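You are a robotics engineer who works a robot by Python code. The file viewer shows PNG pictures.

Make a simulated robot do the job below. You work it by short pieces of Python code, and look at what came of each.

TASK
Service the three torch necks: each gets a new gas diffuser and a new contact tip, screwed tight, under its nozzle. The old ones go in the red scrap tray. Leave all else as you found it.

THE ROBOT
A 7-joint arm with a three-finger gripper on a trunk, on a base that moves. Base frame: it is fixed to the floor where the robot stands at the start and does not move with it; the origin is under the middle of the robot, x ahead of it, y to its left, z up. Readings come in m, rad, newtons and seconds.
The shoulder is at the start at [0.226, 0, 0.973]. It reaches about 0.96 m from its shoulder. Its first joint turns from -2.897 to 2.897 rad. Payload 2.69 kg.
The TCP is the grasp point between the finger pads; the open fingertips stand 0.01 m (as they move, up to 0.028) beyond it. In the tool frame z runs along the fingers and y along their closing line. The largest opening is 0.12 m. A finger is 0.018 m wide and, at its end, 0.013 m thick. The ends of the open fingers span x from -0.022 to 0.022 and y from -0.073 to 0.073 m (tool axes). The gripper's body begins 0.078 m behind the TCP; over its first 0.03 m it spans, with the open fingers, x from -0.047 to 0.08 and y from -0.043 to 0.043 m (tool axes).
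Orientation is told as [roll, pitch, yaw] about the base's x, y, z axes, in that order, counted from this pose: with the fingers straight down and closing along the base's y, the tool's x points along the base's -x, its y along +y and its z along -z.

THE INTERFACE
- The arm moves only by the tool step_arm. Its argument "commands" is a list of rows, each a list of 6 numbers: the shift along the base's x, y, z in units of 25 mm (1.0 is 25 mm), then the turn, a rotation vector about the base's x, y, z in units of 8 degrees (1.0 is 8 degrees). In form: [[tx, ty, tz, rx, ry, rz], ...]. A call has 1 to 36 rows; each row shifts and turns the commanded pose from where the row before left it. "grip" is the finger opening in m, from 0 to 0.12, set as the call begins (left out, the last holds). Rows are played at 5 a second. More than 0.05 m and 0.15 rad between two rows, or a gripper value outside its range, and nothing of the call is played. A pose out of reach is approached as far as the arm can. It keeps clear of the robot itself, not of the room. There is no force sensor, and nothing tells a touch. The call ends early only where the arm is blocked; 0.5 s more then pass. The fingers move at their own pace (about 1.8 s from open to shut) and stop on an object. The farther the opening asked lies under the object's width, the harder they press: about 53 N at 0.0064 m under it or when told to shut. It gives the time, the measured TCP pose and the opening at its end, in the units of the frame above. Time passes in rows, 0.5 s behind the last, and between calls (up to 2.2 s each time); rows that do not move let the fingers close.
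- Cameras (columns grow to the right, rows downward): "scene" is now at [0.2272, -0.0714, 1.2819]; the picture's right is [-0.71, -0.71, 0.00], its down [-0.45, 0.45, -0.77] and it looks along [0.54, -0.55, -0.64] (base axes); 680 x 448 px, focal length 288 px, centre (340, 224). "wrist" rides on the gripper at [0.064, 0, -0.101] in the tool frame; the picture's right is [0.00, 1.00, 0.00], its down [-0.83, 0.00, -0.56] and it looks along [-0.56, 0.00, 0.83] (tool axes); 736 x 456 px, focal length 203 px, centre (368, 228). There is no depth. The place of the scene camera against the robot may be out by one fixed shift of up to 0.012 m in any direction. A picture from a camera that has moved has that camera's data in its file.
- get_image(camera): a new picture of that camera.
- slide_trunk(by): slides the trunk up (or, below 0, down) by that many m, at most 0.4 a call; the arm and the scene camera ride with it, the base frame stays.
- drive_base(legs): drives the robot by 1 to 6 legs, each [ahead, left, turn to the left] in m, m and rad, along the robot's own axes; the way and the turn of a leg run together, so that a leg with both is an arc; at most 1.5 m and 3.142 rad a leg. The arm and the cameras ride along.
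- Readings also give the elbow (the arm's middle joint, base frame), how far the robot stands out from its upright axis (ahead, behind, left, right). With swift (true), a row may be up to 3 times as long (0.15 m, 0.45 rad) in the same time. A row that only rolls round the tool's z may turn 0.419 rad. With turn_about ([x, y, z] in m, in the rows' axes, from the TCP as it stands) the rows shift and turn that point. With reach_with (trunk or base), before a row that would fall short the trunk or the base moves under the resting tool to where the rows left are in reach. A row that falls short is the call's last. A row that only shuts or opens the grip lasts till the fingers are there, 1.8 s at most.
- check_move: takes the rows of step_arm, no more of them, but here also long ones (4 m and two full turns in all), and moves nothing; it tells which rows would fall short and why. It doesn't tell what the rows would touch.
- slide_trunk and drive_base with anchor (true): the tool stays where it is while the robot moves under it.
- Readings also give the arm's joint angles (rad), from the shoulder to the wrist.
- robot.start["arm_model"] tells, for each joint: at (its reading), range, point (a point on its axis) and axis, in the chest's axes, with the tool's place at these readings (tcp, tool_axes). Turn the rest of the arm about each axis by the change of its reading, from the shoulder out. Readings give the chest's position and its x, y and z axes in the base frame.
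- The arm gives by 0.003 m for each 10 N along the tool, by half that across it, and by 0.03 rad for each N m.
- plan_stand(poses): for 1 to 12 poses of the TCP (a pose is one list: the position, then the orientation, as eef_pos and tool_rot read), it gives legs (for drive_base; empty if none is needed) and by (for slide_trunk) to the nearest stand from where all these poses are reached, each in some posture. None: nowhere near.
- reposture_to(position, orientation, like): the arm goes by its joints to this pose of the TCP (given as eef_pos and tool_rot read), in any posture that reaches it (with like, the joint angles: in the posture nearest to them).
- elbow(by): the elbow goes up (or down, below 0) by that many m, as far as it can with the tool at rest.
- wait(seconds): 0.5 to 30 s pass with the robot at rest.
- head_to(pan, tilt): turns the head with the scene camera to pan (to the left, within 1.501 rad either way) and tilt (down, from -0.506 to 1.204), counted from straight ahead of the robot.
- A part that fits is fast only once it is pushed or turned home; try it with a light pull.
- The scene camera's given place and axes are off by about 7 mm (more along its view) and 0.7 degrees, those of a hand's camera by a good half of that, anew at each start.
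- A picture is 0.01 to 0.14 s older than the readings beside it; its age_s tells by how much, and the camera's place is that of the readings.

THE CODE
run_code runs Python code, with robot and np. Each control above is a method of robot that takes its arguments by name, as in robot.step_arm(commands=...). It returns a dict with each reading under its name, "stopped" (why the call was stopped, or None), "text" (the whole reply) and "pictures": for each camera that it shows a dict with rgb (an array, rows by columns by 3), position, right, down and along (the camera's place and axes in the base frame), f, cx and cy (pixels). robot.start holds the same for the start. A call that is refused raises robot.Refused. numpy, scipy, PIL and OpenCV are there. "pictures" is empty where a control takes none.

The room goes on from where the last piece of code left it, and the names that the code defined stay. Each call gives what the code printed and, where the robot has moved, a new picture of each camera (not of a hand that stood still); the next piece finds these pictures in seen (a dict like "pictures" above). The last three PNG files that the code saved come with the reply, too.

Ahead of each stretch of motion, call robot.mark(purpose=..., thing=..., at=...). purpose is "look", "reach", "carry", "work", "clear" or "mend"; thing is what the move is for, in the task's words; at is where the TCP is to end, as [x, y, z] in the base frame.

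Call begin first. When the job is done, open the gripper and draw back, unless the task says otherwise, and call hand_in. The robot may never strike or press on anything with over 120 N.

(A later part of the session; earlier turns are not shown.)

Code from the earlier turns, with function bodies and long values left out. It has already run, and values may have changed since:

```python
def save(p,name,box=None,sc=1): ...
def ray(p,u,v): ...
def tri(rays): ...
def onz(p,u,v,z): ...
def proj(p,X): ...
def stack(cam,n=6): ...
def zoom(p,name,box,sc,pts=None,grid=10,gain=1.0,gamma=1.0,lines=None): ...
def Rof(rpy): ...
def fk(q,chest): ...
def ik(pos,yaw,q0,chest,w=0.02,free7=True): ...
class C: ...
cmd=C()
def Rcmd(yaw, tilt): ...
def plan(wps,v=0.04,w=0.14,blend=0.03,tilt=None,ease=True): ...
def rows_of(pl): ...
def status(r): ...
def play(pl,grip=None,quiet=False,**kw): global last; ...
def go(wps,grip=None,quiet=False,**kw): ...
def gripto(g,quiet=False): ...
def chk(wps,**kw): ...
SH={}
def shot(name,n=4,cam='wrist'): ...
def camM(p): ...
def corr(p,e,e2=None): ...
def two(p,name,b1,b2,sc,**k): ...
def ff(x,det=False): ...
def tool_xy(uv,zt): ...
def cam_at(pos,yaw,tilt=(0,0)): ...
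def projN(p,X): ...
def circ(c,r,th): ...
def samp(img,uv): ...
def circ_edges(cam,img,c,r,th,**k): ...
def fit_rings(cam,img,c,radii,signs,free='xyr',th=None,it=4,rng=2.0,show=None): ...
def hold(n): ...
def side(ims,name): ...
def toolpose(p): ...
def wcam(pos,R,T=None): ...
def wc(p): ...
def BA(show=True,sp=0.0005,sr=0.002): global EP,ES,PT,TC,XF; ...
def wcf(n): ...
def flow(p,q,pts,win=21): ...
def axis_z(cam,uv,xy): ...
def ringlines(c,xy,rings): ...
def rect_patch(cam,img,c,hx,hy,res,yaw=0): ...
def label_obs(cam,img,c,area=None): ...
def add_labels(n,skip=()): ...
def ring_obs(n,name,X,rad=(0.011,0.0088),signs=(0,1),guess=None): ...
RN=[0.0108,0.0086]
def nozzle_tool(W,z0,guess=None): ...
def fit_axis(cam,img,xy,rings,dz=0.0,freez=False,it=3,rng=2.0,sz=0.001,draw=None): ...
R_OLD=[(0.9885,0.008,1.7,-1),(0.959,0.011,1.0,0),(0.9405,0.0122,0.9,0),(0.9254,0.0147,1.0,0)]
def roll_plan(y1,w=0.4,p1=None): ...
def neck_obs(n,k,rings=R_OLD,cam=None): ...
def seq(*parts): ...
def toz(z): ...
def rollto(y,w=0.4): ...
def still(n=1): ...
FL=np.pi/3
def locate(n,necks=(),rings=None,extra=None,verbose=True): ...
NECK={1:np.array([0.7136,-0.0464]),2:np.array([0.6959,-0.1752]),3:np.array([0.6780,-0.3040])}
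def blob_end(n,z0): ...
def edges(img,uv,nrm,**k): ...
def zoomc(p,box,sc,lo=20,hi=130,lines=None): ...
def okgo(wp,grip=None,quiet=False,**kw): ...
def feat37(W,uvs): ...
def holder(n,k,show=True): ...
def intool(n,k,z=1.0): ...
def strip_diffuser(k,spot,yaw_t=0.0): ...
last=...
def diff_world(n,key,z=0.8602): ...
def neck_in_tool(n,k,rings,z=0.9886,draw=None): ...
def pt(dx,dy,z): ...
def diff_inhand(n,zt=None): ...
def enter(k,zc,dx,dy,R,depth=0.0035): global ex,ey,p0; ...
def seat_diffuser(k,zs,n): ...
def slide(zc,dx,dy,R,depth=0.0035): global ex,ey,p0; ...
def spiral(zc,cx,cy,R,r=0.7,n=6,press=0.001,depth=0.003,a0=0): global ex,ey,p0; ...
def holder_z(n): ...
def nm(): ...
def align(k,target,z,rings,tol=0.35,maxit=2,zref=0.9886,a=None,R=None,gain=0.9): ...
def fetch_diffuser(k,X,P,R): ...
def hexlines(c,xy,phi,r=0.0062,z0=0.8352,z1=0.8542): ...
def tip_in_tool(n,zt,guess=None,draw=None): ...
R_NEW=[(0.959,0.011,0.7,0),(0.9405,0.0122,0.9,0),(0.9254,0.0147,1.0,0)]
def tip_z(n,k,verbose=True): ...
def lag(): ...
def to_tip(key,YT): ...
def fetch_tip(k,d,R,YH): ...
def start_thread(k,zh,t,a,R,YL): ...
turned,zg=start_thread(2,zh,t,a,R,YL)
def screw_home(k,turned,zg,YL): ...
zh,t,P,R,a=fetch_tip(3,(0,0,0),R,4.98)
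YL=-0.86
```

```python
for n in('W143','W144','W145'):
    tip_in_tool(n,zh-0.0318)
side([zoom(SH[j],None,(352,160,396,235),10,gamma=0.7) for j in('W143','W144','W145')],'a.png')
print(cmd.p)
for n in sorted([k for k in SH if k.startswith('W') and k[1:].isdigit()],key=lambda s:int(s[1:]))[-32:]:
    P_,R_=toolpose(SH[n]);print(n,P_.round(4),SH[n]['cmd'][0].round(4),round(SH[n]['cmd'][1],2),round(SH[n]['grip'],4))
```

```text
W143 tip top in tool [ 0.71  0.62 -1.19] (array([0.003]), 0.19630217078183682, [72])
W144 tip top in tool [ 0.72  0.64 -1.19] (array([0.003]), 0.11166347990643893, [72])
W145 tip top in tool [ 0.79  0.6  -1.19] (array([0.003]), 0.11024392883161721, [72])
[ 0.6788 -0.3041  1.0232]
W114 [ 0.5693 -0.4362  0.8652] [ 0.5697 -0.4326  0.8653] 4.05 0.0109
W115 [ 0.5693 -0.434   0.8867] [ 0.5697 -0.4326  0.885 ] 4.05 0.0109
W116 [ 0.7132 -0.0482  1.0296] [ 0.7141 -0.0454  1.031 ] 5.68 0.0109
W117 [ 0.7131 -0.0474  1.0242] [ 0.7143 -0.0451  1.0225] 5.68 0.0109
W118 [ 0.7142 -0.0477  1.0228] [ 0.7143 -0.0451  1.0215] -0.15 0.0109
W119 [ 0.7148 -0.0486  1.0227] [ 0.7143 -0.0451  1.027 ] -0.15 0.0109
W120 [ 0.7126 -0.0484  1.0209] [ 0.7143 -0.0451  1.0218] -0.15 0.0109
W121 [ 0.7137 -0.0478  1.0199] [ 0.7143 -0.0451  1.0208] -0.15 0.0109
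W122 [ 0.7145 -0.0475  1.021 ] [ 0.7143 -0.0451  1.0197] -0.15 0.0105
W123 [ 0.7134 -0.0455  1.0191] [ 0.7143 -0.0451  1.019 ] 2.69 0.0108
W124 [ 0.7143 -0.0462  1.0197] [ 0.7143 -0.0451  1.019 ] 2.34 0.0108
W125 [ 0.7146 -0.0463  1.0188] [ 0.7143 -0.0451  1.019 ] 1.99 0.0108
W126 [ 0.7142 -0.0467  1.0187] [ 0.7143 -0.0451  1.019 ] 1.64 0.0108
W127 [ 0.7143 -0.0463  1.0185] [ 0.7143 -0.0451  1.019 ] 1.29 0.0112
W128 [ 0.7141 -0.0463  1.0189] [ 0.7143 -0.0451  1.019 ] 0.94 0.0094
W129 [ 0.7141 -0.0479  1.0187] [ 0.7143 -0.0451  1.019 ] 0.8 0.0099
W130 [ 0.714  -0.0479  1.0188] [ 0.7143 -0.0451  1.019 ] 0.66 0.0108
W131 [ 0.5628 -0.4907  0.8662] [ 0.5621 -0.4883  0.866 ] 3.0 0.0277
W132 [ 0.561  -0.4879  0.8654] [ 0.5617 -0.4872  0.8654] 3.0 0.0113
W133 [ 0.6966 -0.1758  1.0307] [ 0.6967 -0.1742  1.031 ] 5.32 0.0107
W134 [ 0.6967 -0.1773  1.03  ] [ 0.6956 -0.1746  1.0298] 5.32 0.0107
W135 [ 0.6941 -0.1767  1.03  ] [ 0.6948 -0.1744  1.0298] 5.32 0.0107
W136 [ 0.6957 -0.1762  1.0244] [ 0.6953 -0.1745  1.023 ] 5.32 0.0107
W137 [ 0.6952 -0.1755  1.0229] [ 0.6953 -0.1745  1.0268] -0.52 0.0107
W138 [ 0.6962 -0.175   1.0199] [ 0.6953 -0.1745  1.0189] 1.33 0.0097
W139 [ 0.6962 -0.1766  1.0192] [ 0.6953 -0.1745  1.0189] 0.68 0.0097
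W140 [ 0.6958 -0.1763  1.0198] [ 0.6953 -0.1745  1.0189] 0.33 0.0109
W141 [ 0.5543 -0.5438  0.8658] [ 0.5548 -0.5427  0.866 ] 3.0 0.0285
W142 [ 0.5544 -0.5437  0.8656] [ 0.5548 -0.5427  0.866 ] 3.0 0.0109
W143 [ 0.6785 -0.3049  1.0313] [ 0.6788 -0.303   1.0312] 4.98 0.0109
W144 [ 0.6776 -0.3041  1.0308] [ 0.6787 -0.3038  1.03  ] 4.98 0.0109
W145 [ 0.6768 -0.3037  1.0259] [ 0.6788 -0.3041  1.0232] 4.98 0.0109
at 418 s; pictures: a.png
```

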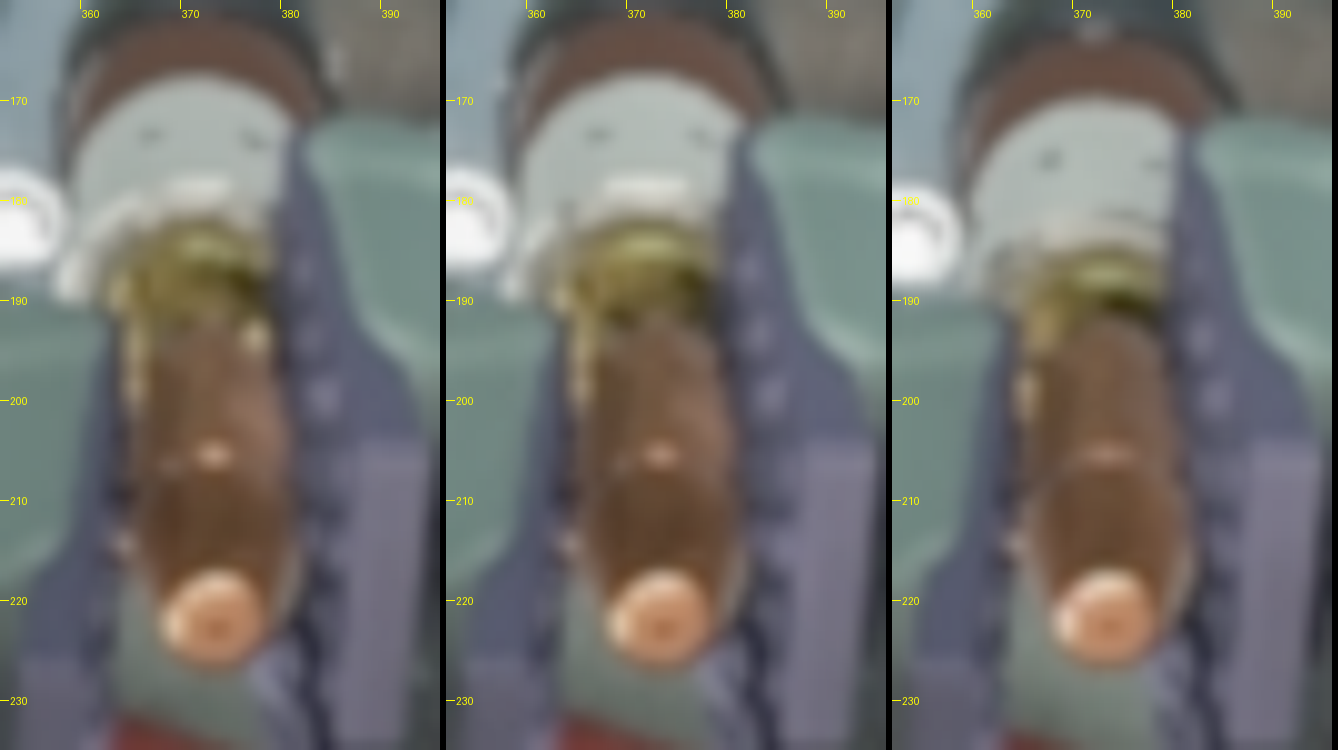

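```python
for n,k,z_ in(('W116',1,0.0302),('W117',1,0.0302),('W118',1,0.0302),('W135',2,0.0304),('W136',2,0.0304),('W137',2,0.0304),('W144',3,zh),('W145',3,zh)):
    t_=tip_in_tool(n,z_-0.0318);P_,R_,a_=neck_in_tool(n,k,R_NEW);print('   neck - tip',((a_-t_)[:2]*1000).round(2))
side([zoom(SH[j],None,(352,160,396,235),10,gamma=0.7) for j in('W117','W136','W145')],'a.png')
```

```text
W116 tip top in tool [-0.18  0.96 -1.6 ] (array([0.0032]), 0.11163074614922862, [63])
W116 pose [ 0.7127 -0.0478  1.0302] tilt [ 0.002  0.    -0.002] neck in tool [ 0.   1.6 41.6] own edges [ 0.2  1.4 41.6] [(9, -0.08), (12, -0.27), (14, 0.14)]
   neck - tip [0.32 0.57]
W117 tip top in tool [ 0.08  0.95 -1.6 ] (array([0.0033]), 0.14843061029402413, [49])
W117 pose [ 0.713  -0.0472  1.0242] tilt [ 0.003  0.002 -0.001] neck in tool [-0.1  0.9 35.6] own edges [ 0.   0.7 35.6] [(9, -0.18), (11, -0.09), (14, 0.13)]
   neck - tip [-0.14 -0.13]
W118 tip top in tool [-0.12  1.1  -1.6 ] (array([0.0034]), 0.18321039867770866, [66])
W118 pose [ 0.7136 -0.0472  1.0229] tilt [-0.004  0.001 -0.004] neck in tool [ 0.1  1.  34.3] own edges [ 0.3  0.8 34.3] [(9, -0.09), (12, -0.55), (14, 0.5)]
   neck - tip [ 0.34 -0.22]
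W135 tip top in tool [ 0.31  1.12 -1.4 ] (array([0.0035]), 0.14891498197652053, [62])
W135 pose [ 0.6939 -0.1757  1.0305] tilt [ 0.002 -0.006 -0.001] neck in tool [-0.7  1.6 41.9] own edges [-0.3  1.6 41.9] [(9, -0.01), (12, -0.31), (12, 0.05)]
   neck - tip [-0.81  0.49]
W136 tip top in tool [-0.27  1.08 -1.4 ] (array([0.003]), 0.10255738550458518, [59])
W136 pose [ 0.6951 -0.1759  1.0246] tilt [ 0.    -0.004 -0.   ] neck in tool [ 0.2  0.9 36. ] own edges [ 0.3  1.1 36. ] [(9, -0.01), (11, 0.14), (12, -0.05)]
   neck - tip [ 0.5  -0.09]
W137 tip top in tool [-0.04  0.95 -1.4 ] (array([0.0032]), 0.14716700747838296, [65])
W137 pose [ 0.6953 -0.176   1.0232] tilt [-0.004 -0.005  0.   ] neck in tool [ 0.   1.1 34.6] own edges [ 0.3  1.1 34.6] [(9, -0.01), (12, -0.81), (14, 0.14)]
   neck - tip [0.18 0.12]
W144 tip top in tool [ 0.72  0.64 -1.19] (array([0.003]), 0.11166347990643893, [72])
W144 pose [ 0.6776 -0.304   1.0309] tilt [-0.003  0.002 -0.002] neck in tool [-0.   0.5 42.3] own edges [ 0.1  0.6 42.3] [(9, -0.55), (12, 0.18), (11, 0.31)]
   neck - tip [-0.67 -0.09]
W145 tip top in tool [ 0.79  0.6  -1.19] (array([0.003]), 0.11024392883161721, [72])
W145 pose [ 0.6769 -0.3036  1.0263] tilt [-0.001  0.002 -0.001] neck in tool [-0.7  1.  37.7] own edges [-0.6  1.1 37.7] [(9, -0.66), (12, 0.18), (12, 0.23)]
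   neck - tip [-1.41  0.45]
at 418 s; pictures: a.png
```

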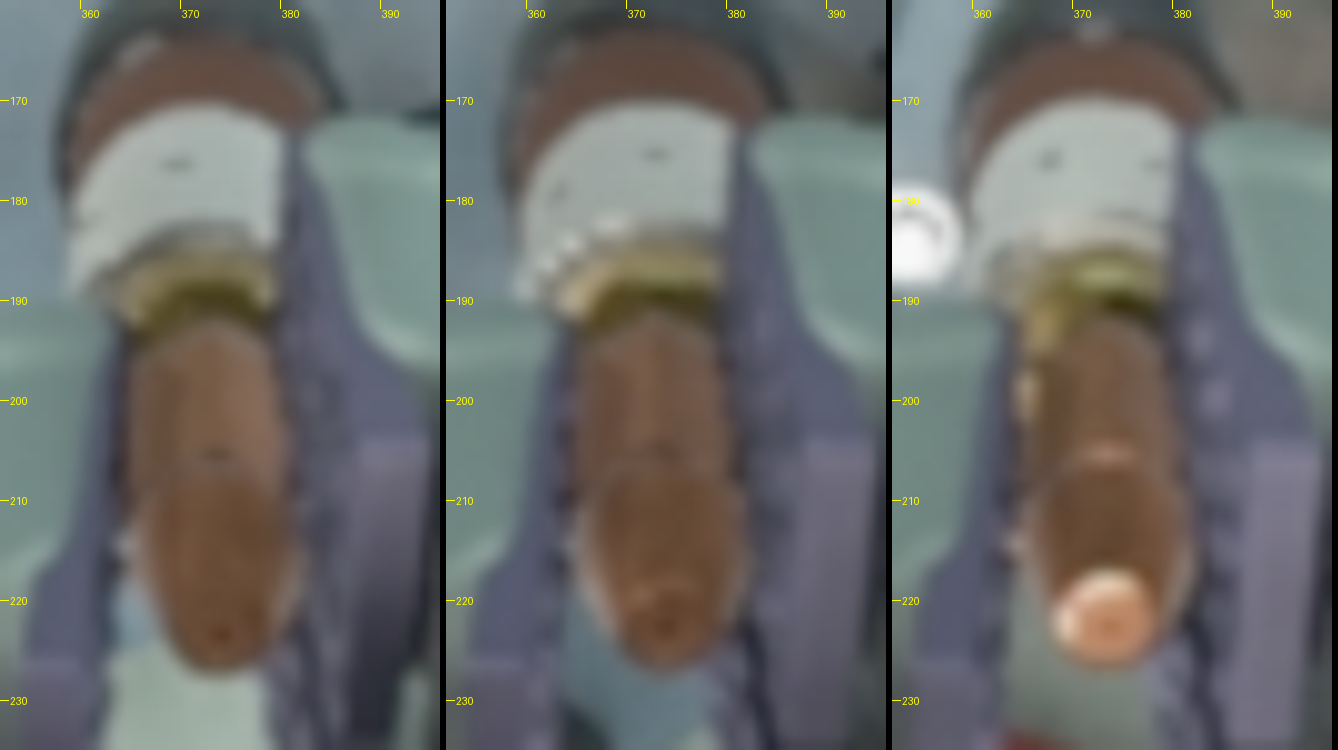

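```python
P,R=toolpose(SH['W145'])
robot.mark(purpose="work",thing="new contact tip for neck 3",at=[*NECK[3],1.0245])
slide(1.0262,-1.0,0.3,R,depth=0.0032)
n=nm();shot(n);t_=tip_in_tool(n,zh-0.0318);P,R,a=neck_in_tool(n,3,R_NEW);print('   neck - tip',((a-t_)[:2]*1000).round(2))
side([zoom(SH[j],None,(352,160,396,235),10,gamma=0.7) for j in('W136','W145',n)],'a.png')
```

```text
t 418.5 pos [ 0.6768 -0.3036  1.026 ] err mm [-2.6  1.5  3. ] yaw 4.980 roterr [-0.     0.005 -0.002] grip 0.0107 
   q [-1.005, 2.011, 1.229, 1.902, 1.035, 1.723, -2.855] elb [0.4673, -0.0195, 1.1908] chz 1.0244 
W146 tip top in tool [ 0.83  0.66 -1.19] (array([0.003]), 0.09503834684734251, [72])
W146 pose [ 0.6771 -0.3038  1.0263] tilt [ 0.002  0.004 -0.   ] neck in tool [-0.5  0.9 37.7] own edges [-0.5  1.2 37.7] [(9, -0.58), (12, 0.27), (12, 0.24)]
   neck - tip [-1.34  0.38]
at 419 s; pictures: scene, wrist, a.png
```

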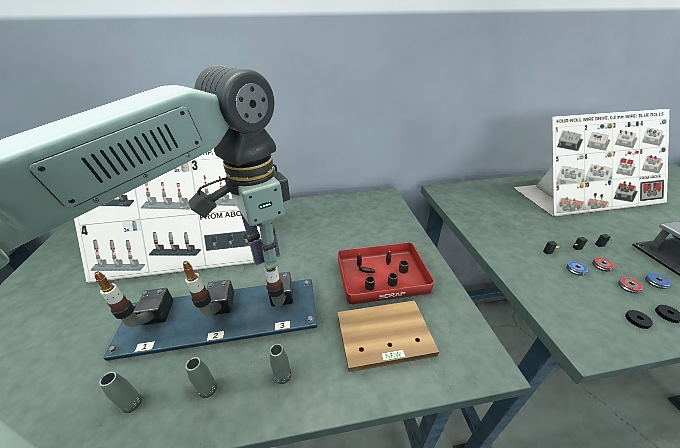

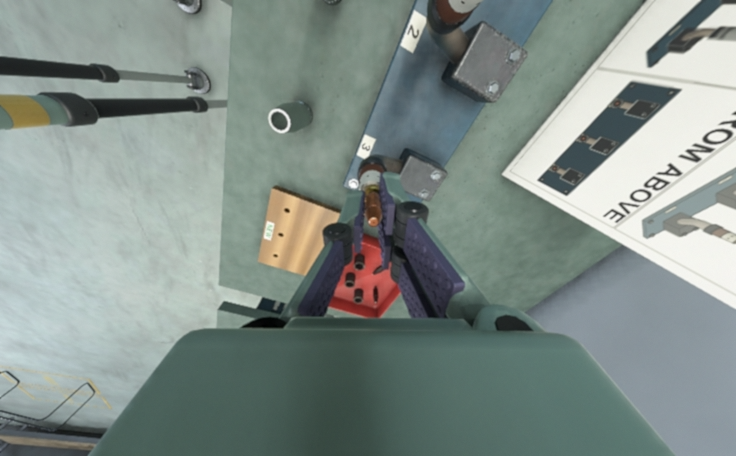

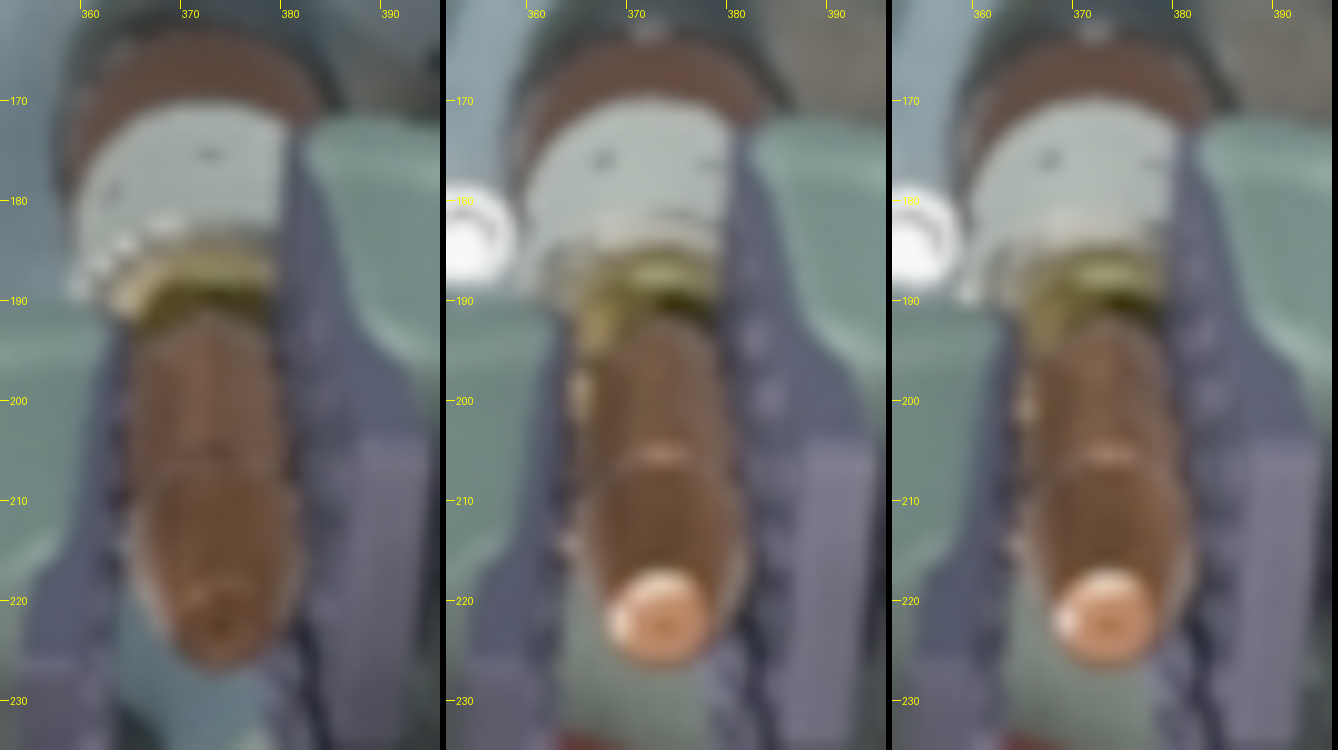

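```python
play(seq(toz(1.0278)))
n=nm();shot(n);t_=tip_in_tool(n,zh-0.0318);P,R,a=neck_in_tool(n,3,R_NEW);print('   neck - tip',((a-t_)[:2]*1000).round(2))
side([zoom(SH[j],None,(352,160,396,235),10,gamma=0.7) for j in('W136','W146',n)],'a.png')
```

```text
t 418.9 pos [ 0.6768 -0.3036  1.026 ] err mm [-2.6  1.5 -1.8] yaw 4.980 roterr [ 0.001  0.005 -0.002] grip 0.0107 
   q [-1.007, 2.012, 1.229, 1.901, 1.033, 1.724, -2.852] elb [0.4673, -0.0195, 1.1908] chz 1.0258 
W147 tip top in tool [ 0.9   0.66 -1.19] (array([0.003]), 0.10063922831136307, [72])
W147 pose [ 0.6771 -0.3036  1.0266] tilt [ 0.002  0.005 -0.001] neck in tool [-0.7  0.9 38. ] own edges [-0.6  1.2 38. ] [(9, -0.64), (12, 0.19), (12, 0.23)]
   neck - tip [-1.57  0.41]
at 419 s; pictures: scene, wrist, a.png
```

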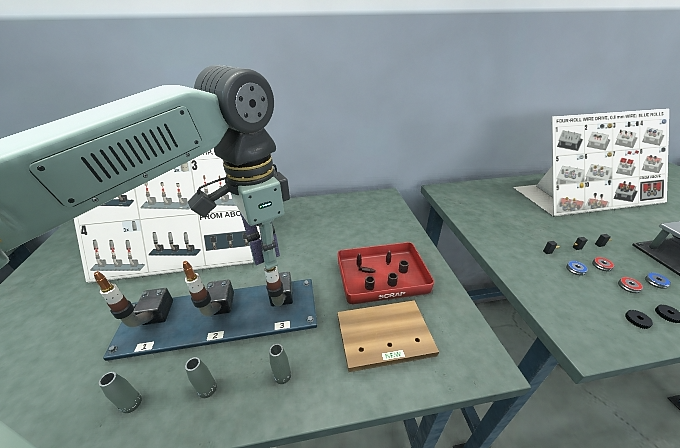

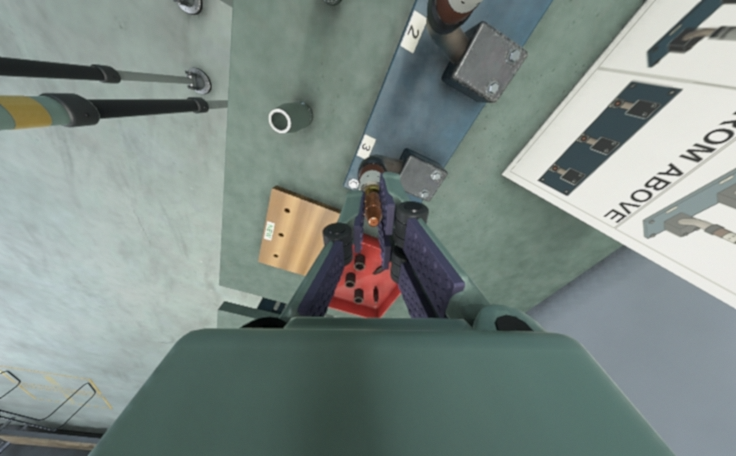

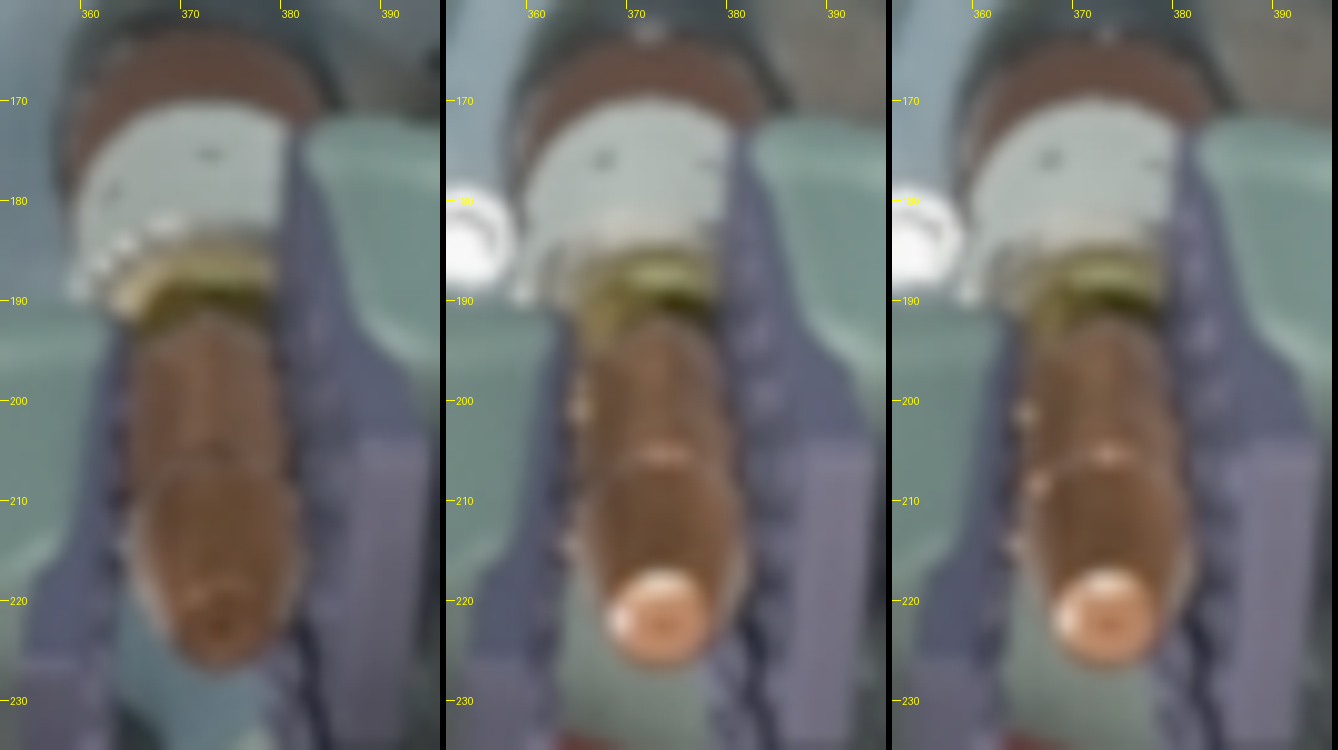

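```python
zr=0.9886+zh+0.009
robot.mark(purpose="work",thing="new contact tip for neck 3",at=[*NECK[3],1.019])
y0=cmd.yaw
play([(np.array([0.6786,-0.3036,1.0245]),cmd.yaw,cmd.tilt)]+[(np.array([0.6786,-0.3036,1.0222]),y_,cmd.tilt) for y_ in np.r_[y0-0.1,y0-0.3,y0-0.55,np.linspace(y0-0.85,YL,14)]])
n=nm();shot(n);P1,R,a=neck_in_tool(n,3,R_NEW)
play(seq(toz(zr-0.0005),still()))
n2=nm();shot(n2);P2,R,a=neck_in_tool(n2,3,R_NEW)
turned,zg=y0-YL,P2[2]
side([zoom(SH[j],None,(352,160,396,235),10,gamma=0.7) for j in('W137',n,n2)],'a.png')
```

```text
t 423.0 pos [ 0.6774 -0.3048  1.0241] err mm [-1.2 -1.2  1.9] yaw -0.860 roterr [0.001 0.001 0.005] grip 0.0107 
   q [-0.927, 1.824, 1.114, 1.911, 1.161, 1.895, 2.882] elb [0.4994, -0.0146, 1.1316] chz 1.0263 
W148 pose [ 0.6772 -0.3044  1.0249] tilt [ 0.    -0.002  0.008] neck in tool [-0.2  0.8 36.3] own edges [-0.   1.1 36.3] [(9, -0.48), (12, 0.44), (14, 0.15)]
t 423.5 pos [ 0.6775 -0.3048  1.0241] err mm [-1.1 -1.2 -3.6] yaw -0.860 roterr [-0.003  0.002  0.004] grip 0.0107 
   q [-0.927, 1.824, 1.112, 1.909, 1.157, 1.897, 2.883] elb [0.4994, -0.0146, 1.1316] chz 1.0259 
W149 pose [ 0.677  -0.3044  1.025 ] tilt [-0.001 -0.     0.006] neck in tool [-0.3  1.  36.4] own edges [-0.2  1.2 36.4] [(9, -0.47), (12, 0.37), (14, 0.11)]
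at 424 s; pictures: scene, wrist, a.png
```

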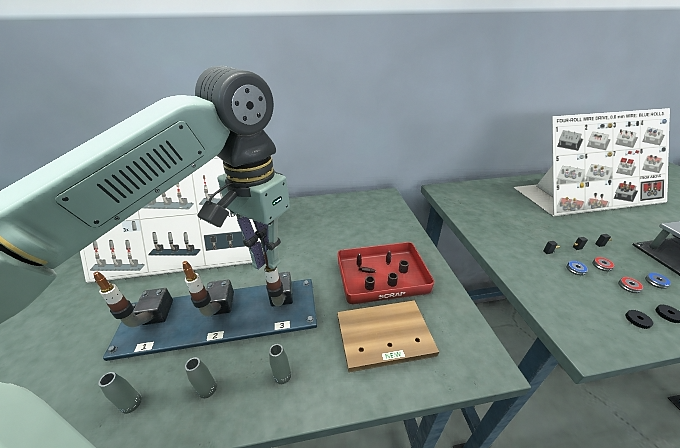

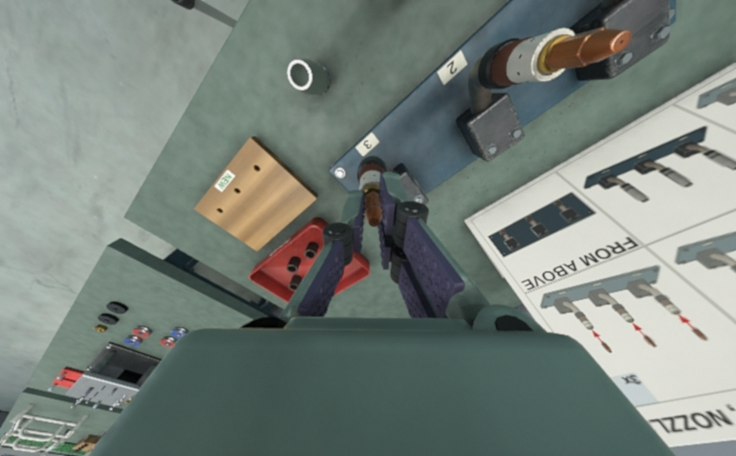

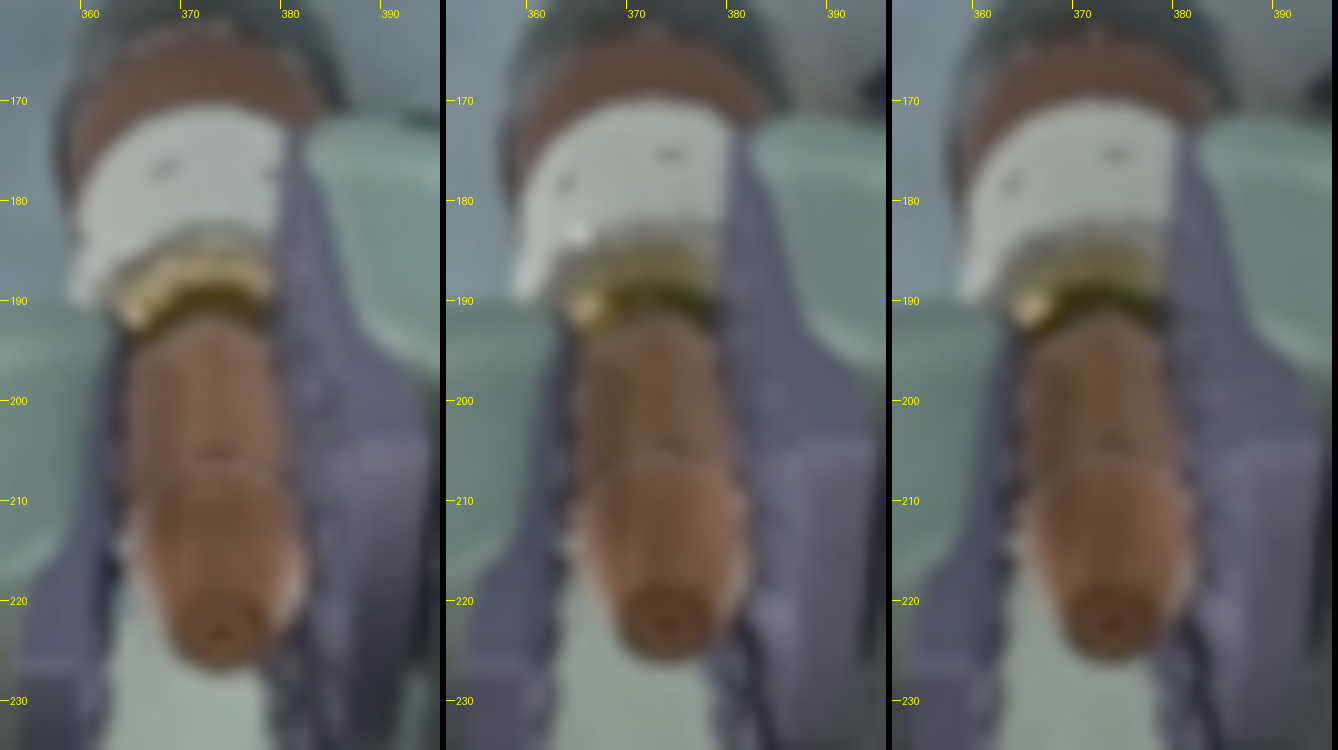

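```python
screw_home(3,turned,1.0238,YL)
```

```text
t 431.4 pos [ 0.6775 -0.3057  1.0223] err mm [-1.1 -2.1 -0.3] yaw -0.860 roterr [-0.004  0.    -0.008] grip 0.011 
   q [-0.944, 1.85, 1.133, 1.909, 1.141, 1.862, 2.908] elb [0.4953, -0.0145, 1.1394] chz 1.026 
t 440.0 pos [ 0.6771 -0.3046  1.0223] err mm [-1.5 -1.   0.7] yaw -0.860 roterr [-0.006 -0.001 -0.005] grip 0.0099 
   q [-0.944, 1.855, 1.136, 1.909, 1.136, 1.859, 2.909] elb [0.4943, -0.0164, 1.1373] chz 1.0249 
t 448.4 pos [ 0.6768 -0.3038  1.0207] err mm [-1.8 -0.2  0.2] yaw -0.860 roterr [-0.007  0.001 -0.003] grip 0.0094 
   q [-0.951, 1.861, 1.143, 1.915, 1.134, 1.847, 2.909] elb [0.4929, -0.0145, 1.1451] chz 1.0257 
home expected at yaw 0.7912097952136081
t 455.9 pos [ 0.6783 -0.3038  1.0207] err mm [-0.3 -0.2  1.2] yaw 0.991 roterr [ 0.001 -0.006  0.004] grip 0.0092 
   q [-0.956, 1.88, 1.152, 1.913, 1.131, 1.834, 1.059] elb [0.4885, -0.015, 1.1468] chz 1.0234 
past home -0.20 lag 0.0038 q7+yaw 2.050 grip 0.0092 z 1.0207
past home 0.45 lag -0.0022 q7+yaw 2.060 grip 0.0092 z 1.0206
past home 0.80 lag 0.0018 q7+yaw 2.057 grip 0.0092 z 1.0212
at 458 s; pictures: scene, wrist, a.png
```

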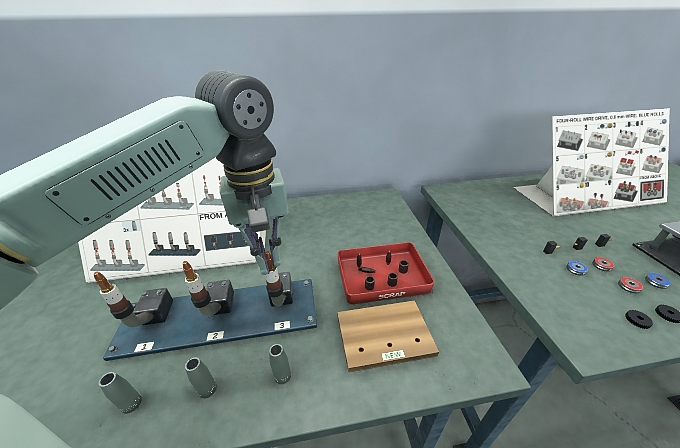

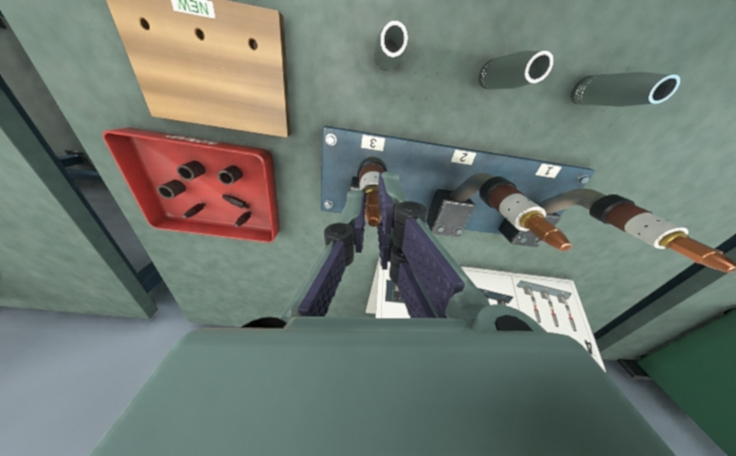

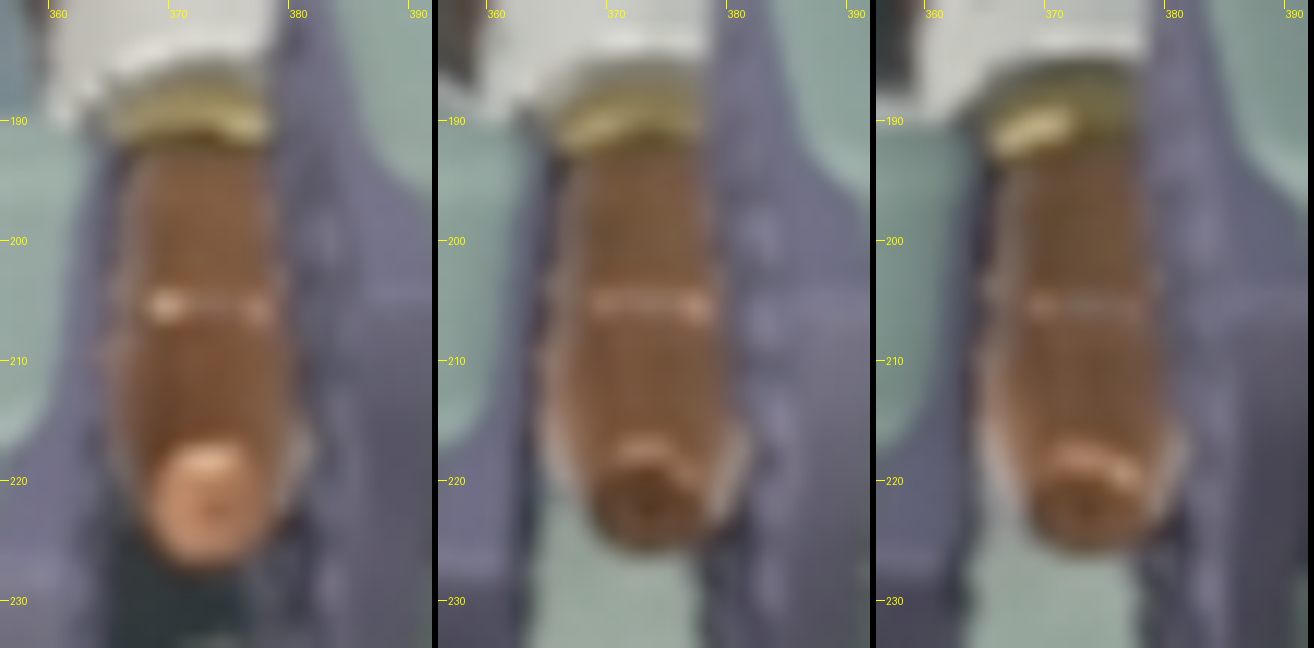

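```python
log=[]
for y in(-0.45,-0.85):
    play(roll_plan(y,w=0.18),quiet=True)
    n=nm();shot(n);log.append(n)
    print(n,'yaw %.2f lag %.4f q7+yaw %.3f grip %.4f z %.4f'%(cmd.yaw,lag(),last['joint angles'][6]+cmd.yaw,last['grip_width'],last['eef_pos'][2]))
side([zoom(SH[j],None,(356,170,392,234),9,gamma=0.7) for j in ['W139','W140']+log],'a.png')
```

```text
W153 yaw -0.45 lag 0.0080 q7+yaw 2.049 grip 0.0109 z 1.0209
W154 yaw -0.85 lag -0.0020 q7+yaw 2.028 grip 0.0127 z 1.0214
at 460 s; pictures: scene, wrist, a.png
```

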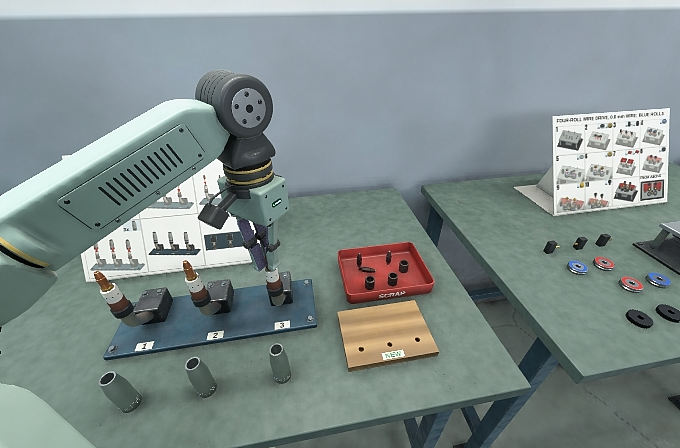

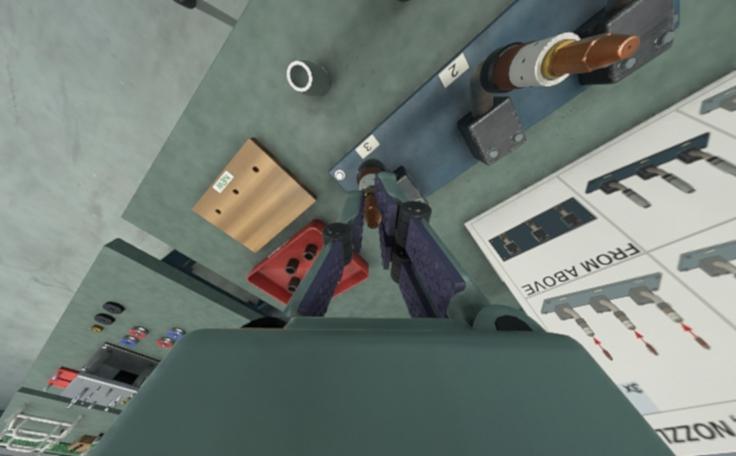

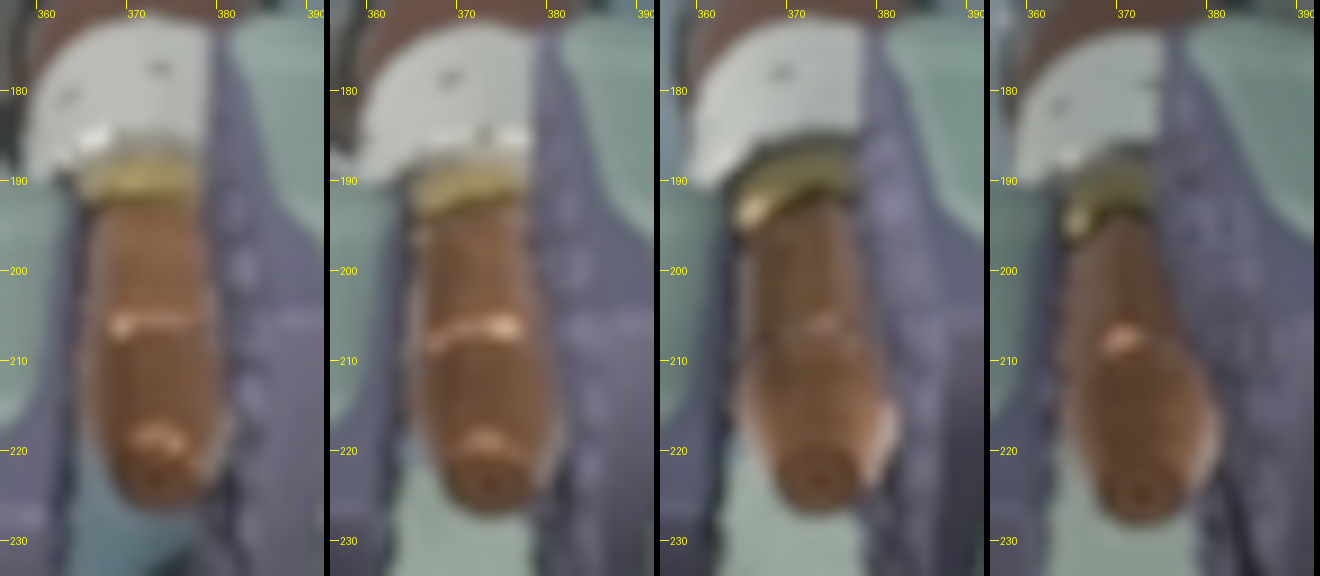

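```python
play(seq(toz(1.0205),still(),rollto(0.40)),grip=0.024,quiet=True)
n0=nm();shot(n0)
play(seq(still(),toz(1.0195)),grip=0.003,quiet=True)
log=[n0]
for y in(None,0.2,0.0):
    if y is not None: play(roll_plan(y,w=0.1),quiet=True)
    n=nm();shot(n);log.append(n)
    print(n,'yaw %.2f lag %.4f q7+yaw %.3f grip %.4f z %.4f'%(cmd.yaw,lag(),last['joint angles'][6]+cmd.yaw,last['grip_width'],last['eef_pos'][2]))
side([zoom(SH[j],None,(356,170,392,234),9,gamma=0.7) for j in log],'a.png')
```

```text
W156 yaw 0.40 lag 0.0000 q7+yaw 2.109 grip 0.0112 z 1.0195
W157 yaw 0.20 lag -0.0030 q7+yaw 2.095 grip 0.0103 z 1.0194
W158 yaw 0.00 lag -0.0010 q7+yaw 2.073 grip 0.0096 z 1.0193
at 466 s; pictures: scene, wrist, a.png
```

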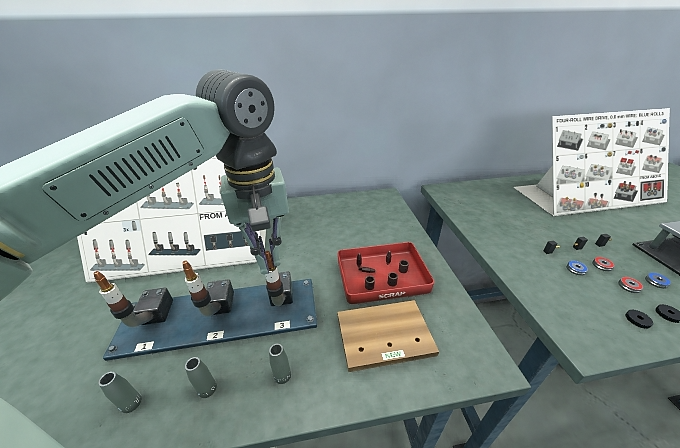

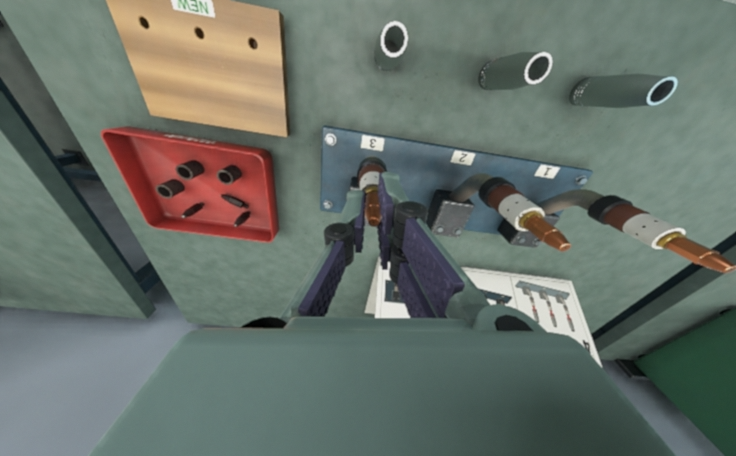

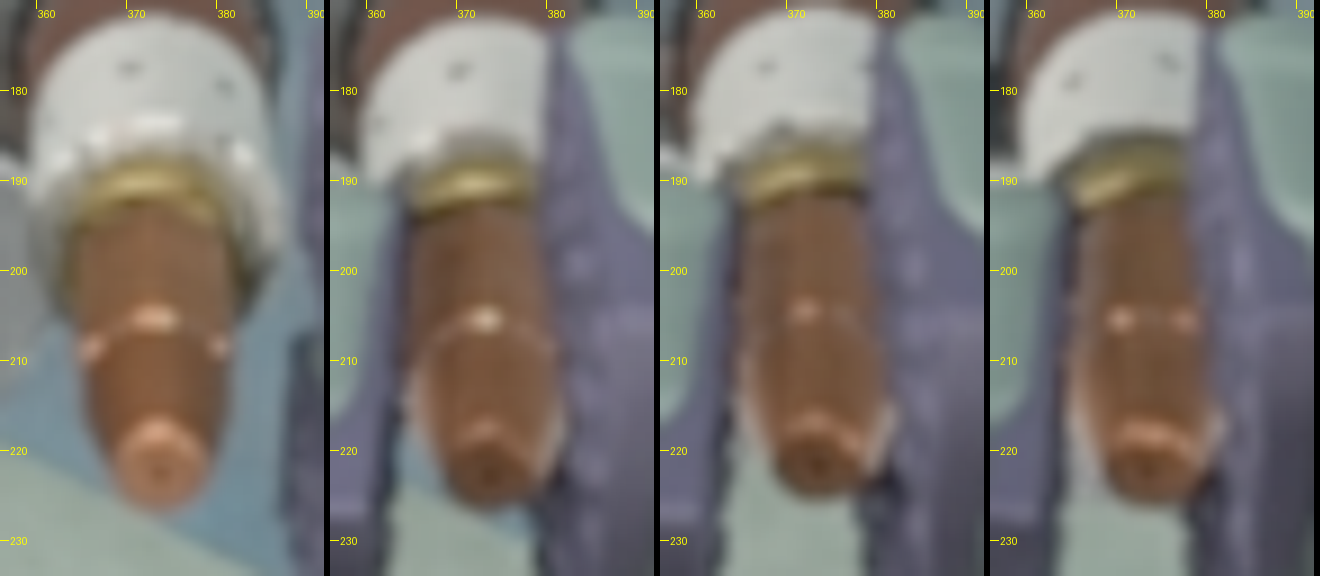

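```python
robot.mark(purpose="clear",thing="new contact tip for neck 3",at=[0.672,-0.303,1.072])
play(seq(still(),still()),grip=0.055,quiet=True)
robot.mark(purpose="reach",thing="nozzle of neck 3",at=[0.5768,-0.2872,0.856])
okgo([(0.6786,-0.3036,1.075,0,0.02),(0.60,-0.29,1.06,0,0.035),(0.5772,-0.287,1.0,0,0.035),(0.5772,-0.287,0.94,0,0.025)],blend=0.02)
n=nm();shot(n);print(n)
print(R_NEW,R_OLD,RN)
```

```text
t 469.8 pos [ 0.5752 -0.2865  0.9393] err mm [-2.   0.5 -0.7] yaw 0.000 roterr [-0.003 -0.002 -0.001] grip 0.0545 
   q [-1.194, 1.794, 1.171, 2.351, 1.131, 1.681, 1.911] elb [0.426, 0.0382, 1.12] chz 1.0263 
W159
[(0.959, 0.011, 0.7, 0), (0.9405, 0.0122, 0.9, 0), (0.9254, 0.0147, 1.0, 0)] [(0.9885, 0.008, 1.7, -1), (0.959, 0.011, 1.0, 0), (0.9405, 0.0122, 0.9, 0), (0.9254, 0.0147, 1.0, 0)] [0.0108, 0.0086]
at 470 s; pictures: scene, wrist
```

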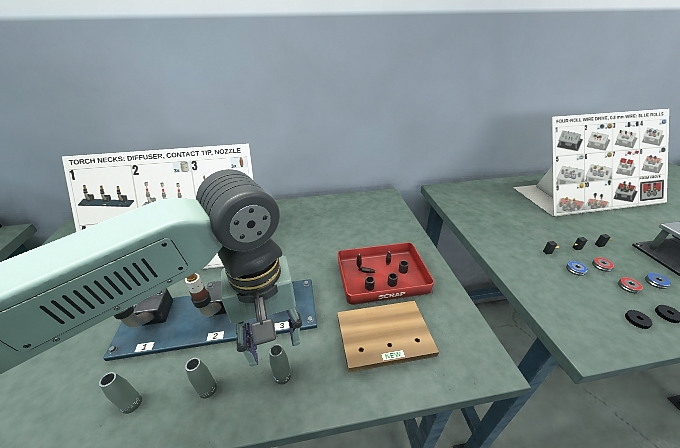

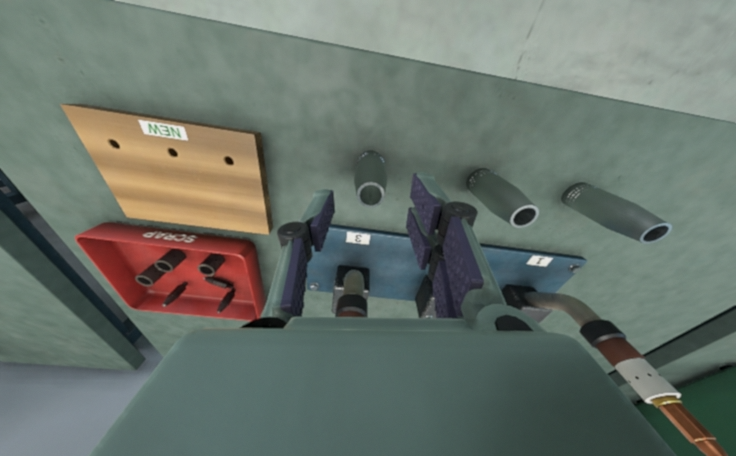

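```python
P,R=toolpose(SH['W159']);c=wcam(P,R);img=SH['W159']['rgb']
L=[]
for k,g in((3,(371,194)),(2,(524,215)),(1,(655,233))):
    o=fit_rings(c,img,onz(c,*g,0.9025),RN,[0,1],free='xyr',rng=3)
    b=fit_rings(c,img,o[0],RN,[0,1],free='xyz',rng=1.5)
    print(k,o[0],o[1],o[2:],b[0],'tool',(R.T@(o[0]-P)*1000).round(1))
    L+=[projN(c,circ(o[0],r,np.linspace(0,6.3,40))) for r in o[1]]
    L+=[projN(c,circ(np.r_[o[0][:2],0.8205],0.0147,np.linspace(0,6.3,40)))]
zoom(SH['W159'],'a.png',(340,135,690,255),4,gamma=0.7,lines=L)
zoom(SH['W159'],'b.png',(345,140,400,215),12,gamma=0.7)
```

```text
3 [ 0.5747 -0.2881  0.9025] [0.0084 0.0084] (0.07979910642131693, [72, 72]) [ 0.5749 -0.2881  0.9021] tool [ 0.6 -0.8 37.5]
2 [ 0.5918 -0.1617  0.9025] [0.0082 0.0082] (0.100497728186459, [72, 72]) [ 0.5916 -0.1619  0.9027] tool [-16.5 125.7  37.2]
1 [ 0.6066 -0.0422  0.9025] [0.0082 0.0082] (0.10997951680366343, [72, 72]) [ 0.6074 -0.04    0.9012] tool [-31.3 245.1  36.9]
at 470 s; pictures: a.png, b.png
```

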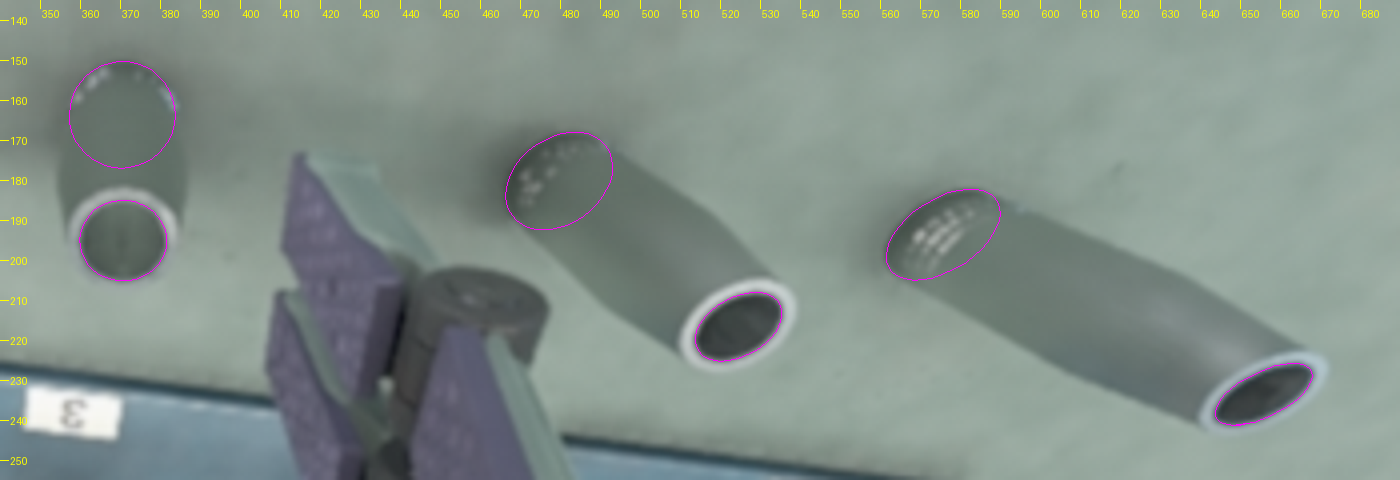

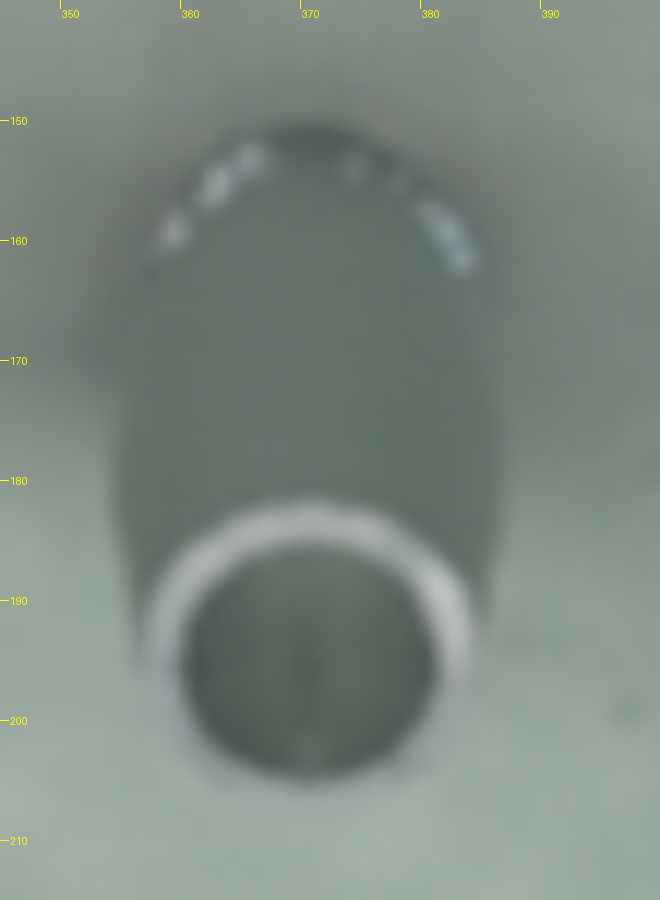

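```python
x,y=0.5764,-0.2882
okgo([(x,y,0.90,0,0.02),(x,y,0.857,0,0.018)],quiet=True)
gripto(0.018)
ng=nm();shot(ng);Pg,Rg=toolpose(SH[ng]);zb=Pg[2]-0.8205;print('bottom at z_tool',zb)
nozzle_tool(SH[ng],zb-0.082,(374,276))
assert 0.026<last['grip_width']<0.031
robot.mark(purpose="carry",thing="nozzle of neck 3",at=[*NECK[3],0.977])
X,Y=NECK[3]+[0.0010,0.0005]
okgo([(x,y,0.885,0,0.015),(0.595,-0.291,1.04,0,0.04),(0.645,-0.299,1.085,0,0.035),(X,Y,1.08,0,0.02),(X,Y,1.0215+zb+0.004,0,0.01)],blend=0.02)
n=nm();shot(n);print(n)
nozzle_tool(SH[n],zb-0.082,(374,276))
P,R,a=neck_in_tool(n,3,R_NEW)
side([zoom(SH[j],None,(335,140,415,310),5,gamma=0.7) for j in(ng,n)],'a.png')
```

```text
t 472.7 pos [ 0.5763 -0.289   0.8564] err mm [-0.1 -0.8 -0.6] yaw 0.000 roterr [-0.004 -0.002 -0.003] grip 0.0289 
   q [-1.187, 1.703, 1.395, 2.429, 1.351, 1.578, 1.881] elb [0.4347, 0.0441, 1.0812] chz 1.0263 
bottom at z_tool 0.036980651843864565
 ring zfix [ 0.0021  0.     -0.045 ] [0.0107 0.0085] 0.1 [66, 72] free [ 0.0017  0.     -0.0447] world [ 0.5741 -0.2892  0.9025] [ 0.5745 -0.2891  0.9021]
t 475.6 pos [ 0.6782 -0.3052  1.061 ] err mm [-0.8 -1.7 -1.5] yaw 0.000 roterr [-0.003 -0.002 -0.001] grip 0.0289 
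   q [-0.955, 1.962, 1.122, 1.836, 1.054, 1.859, 2.091] elb [0.4838, -0.0253, 1.1754] chz 1.0253 
W161
 ring zfix [ 0.002  0.    -0.045] [0.0107 0.0085] 0.1 [70, 72] free [ 0.0017  0.     -0.0447] world [ 0.6757 -0.305   1.1061] [ 0.6761 -0.305   1.1057]
W161 pose [ 0.678  -0.3055  1.0621] tilt [-0.003 -0.002  0.001] neck in tool [ 0.2  1.7 73.5] own edges [ 0.6  2.  73.5] [(9, -0.23), (12, -0.26), (13, 0.55)]
at 476 s; pictures: scene, wrist, a.png
```

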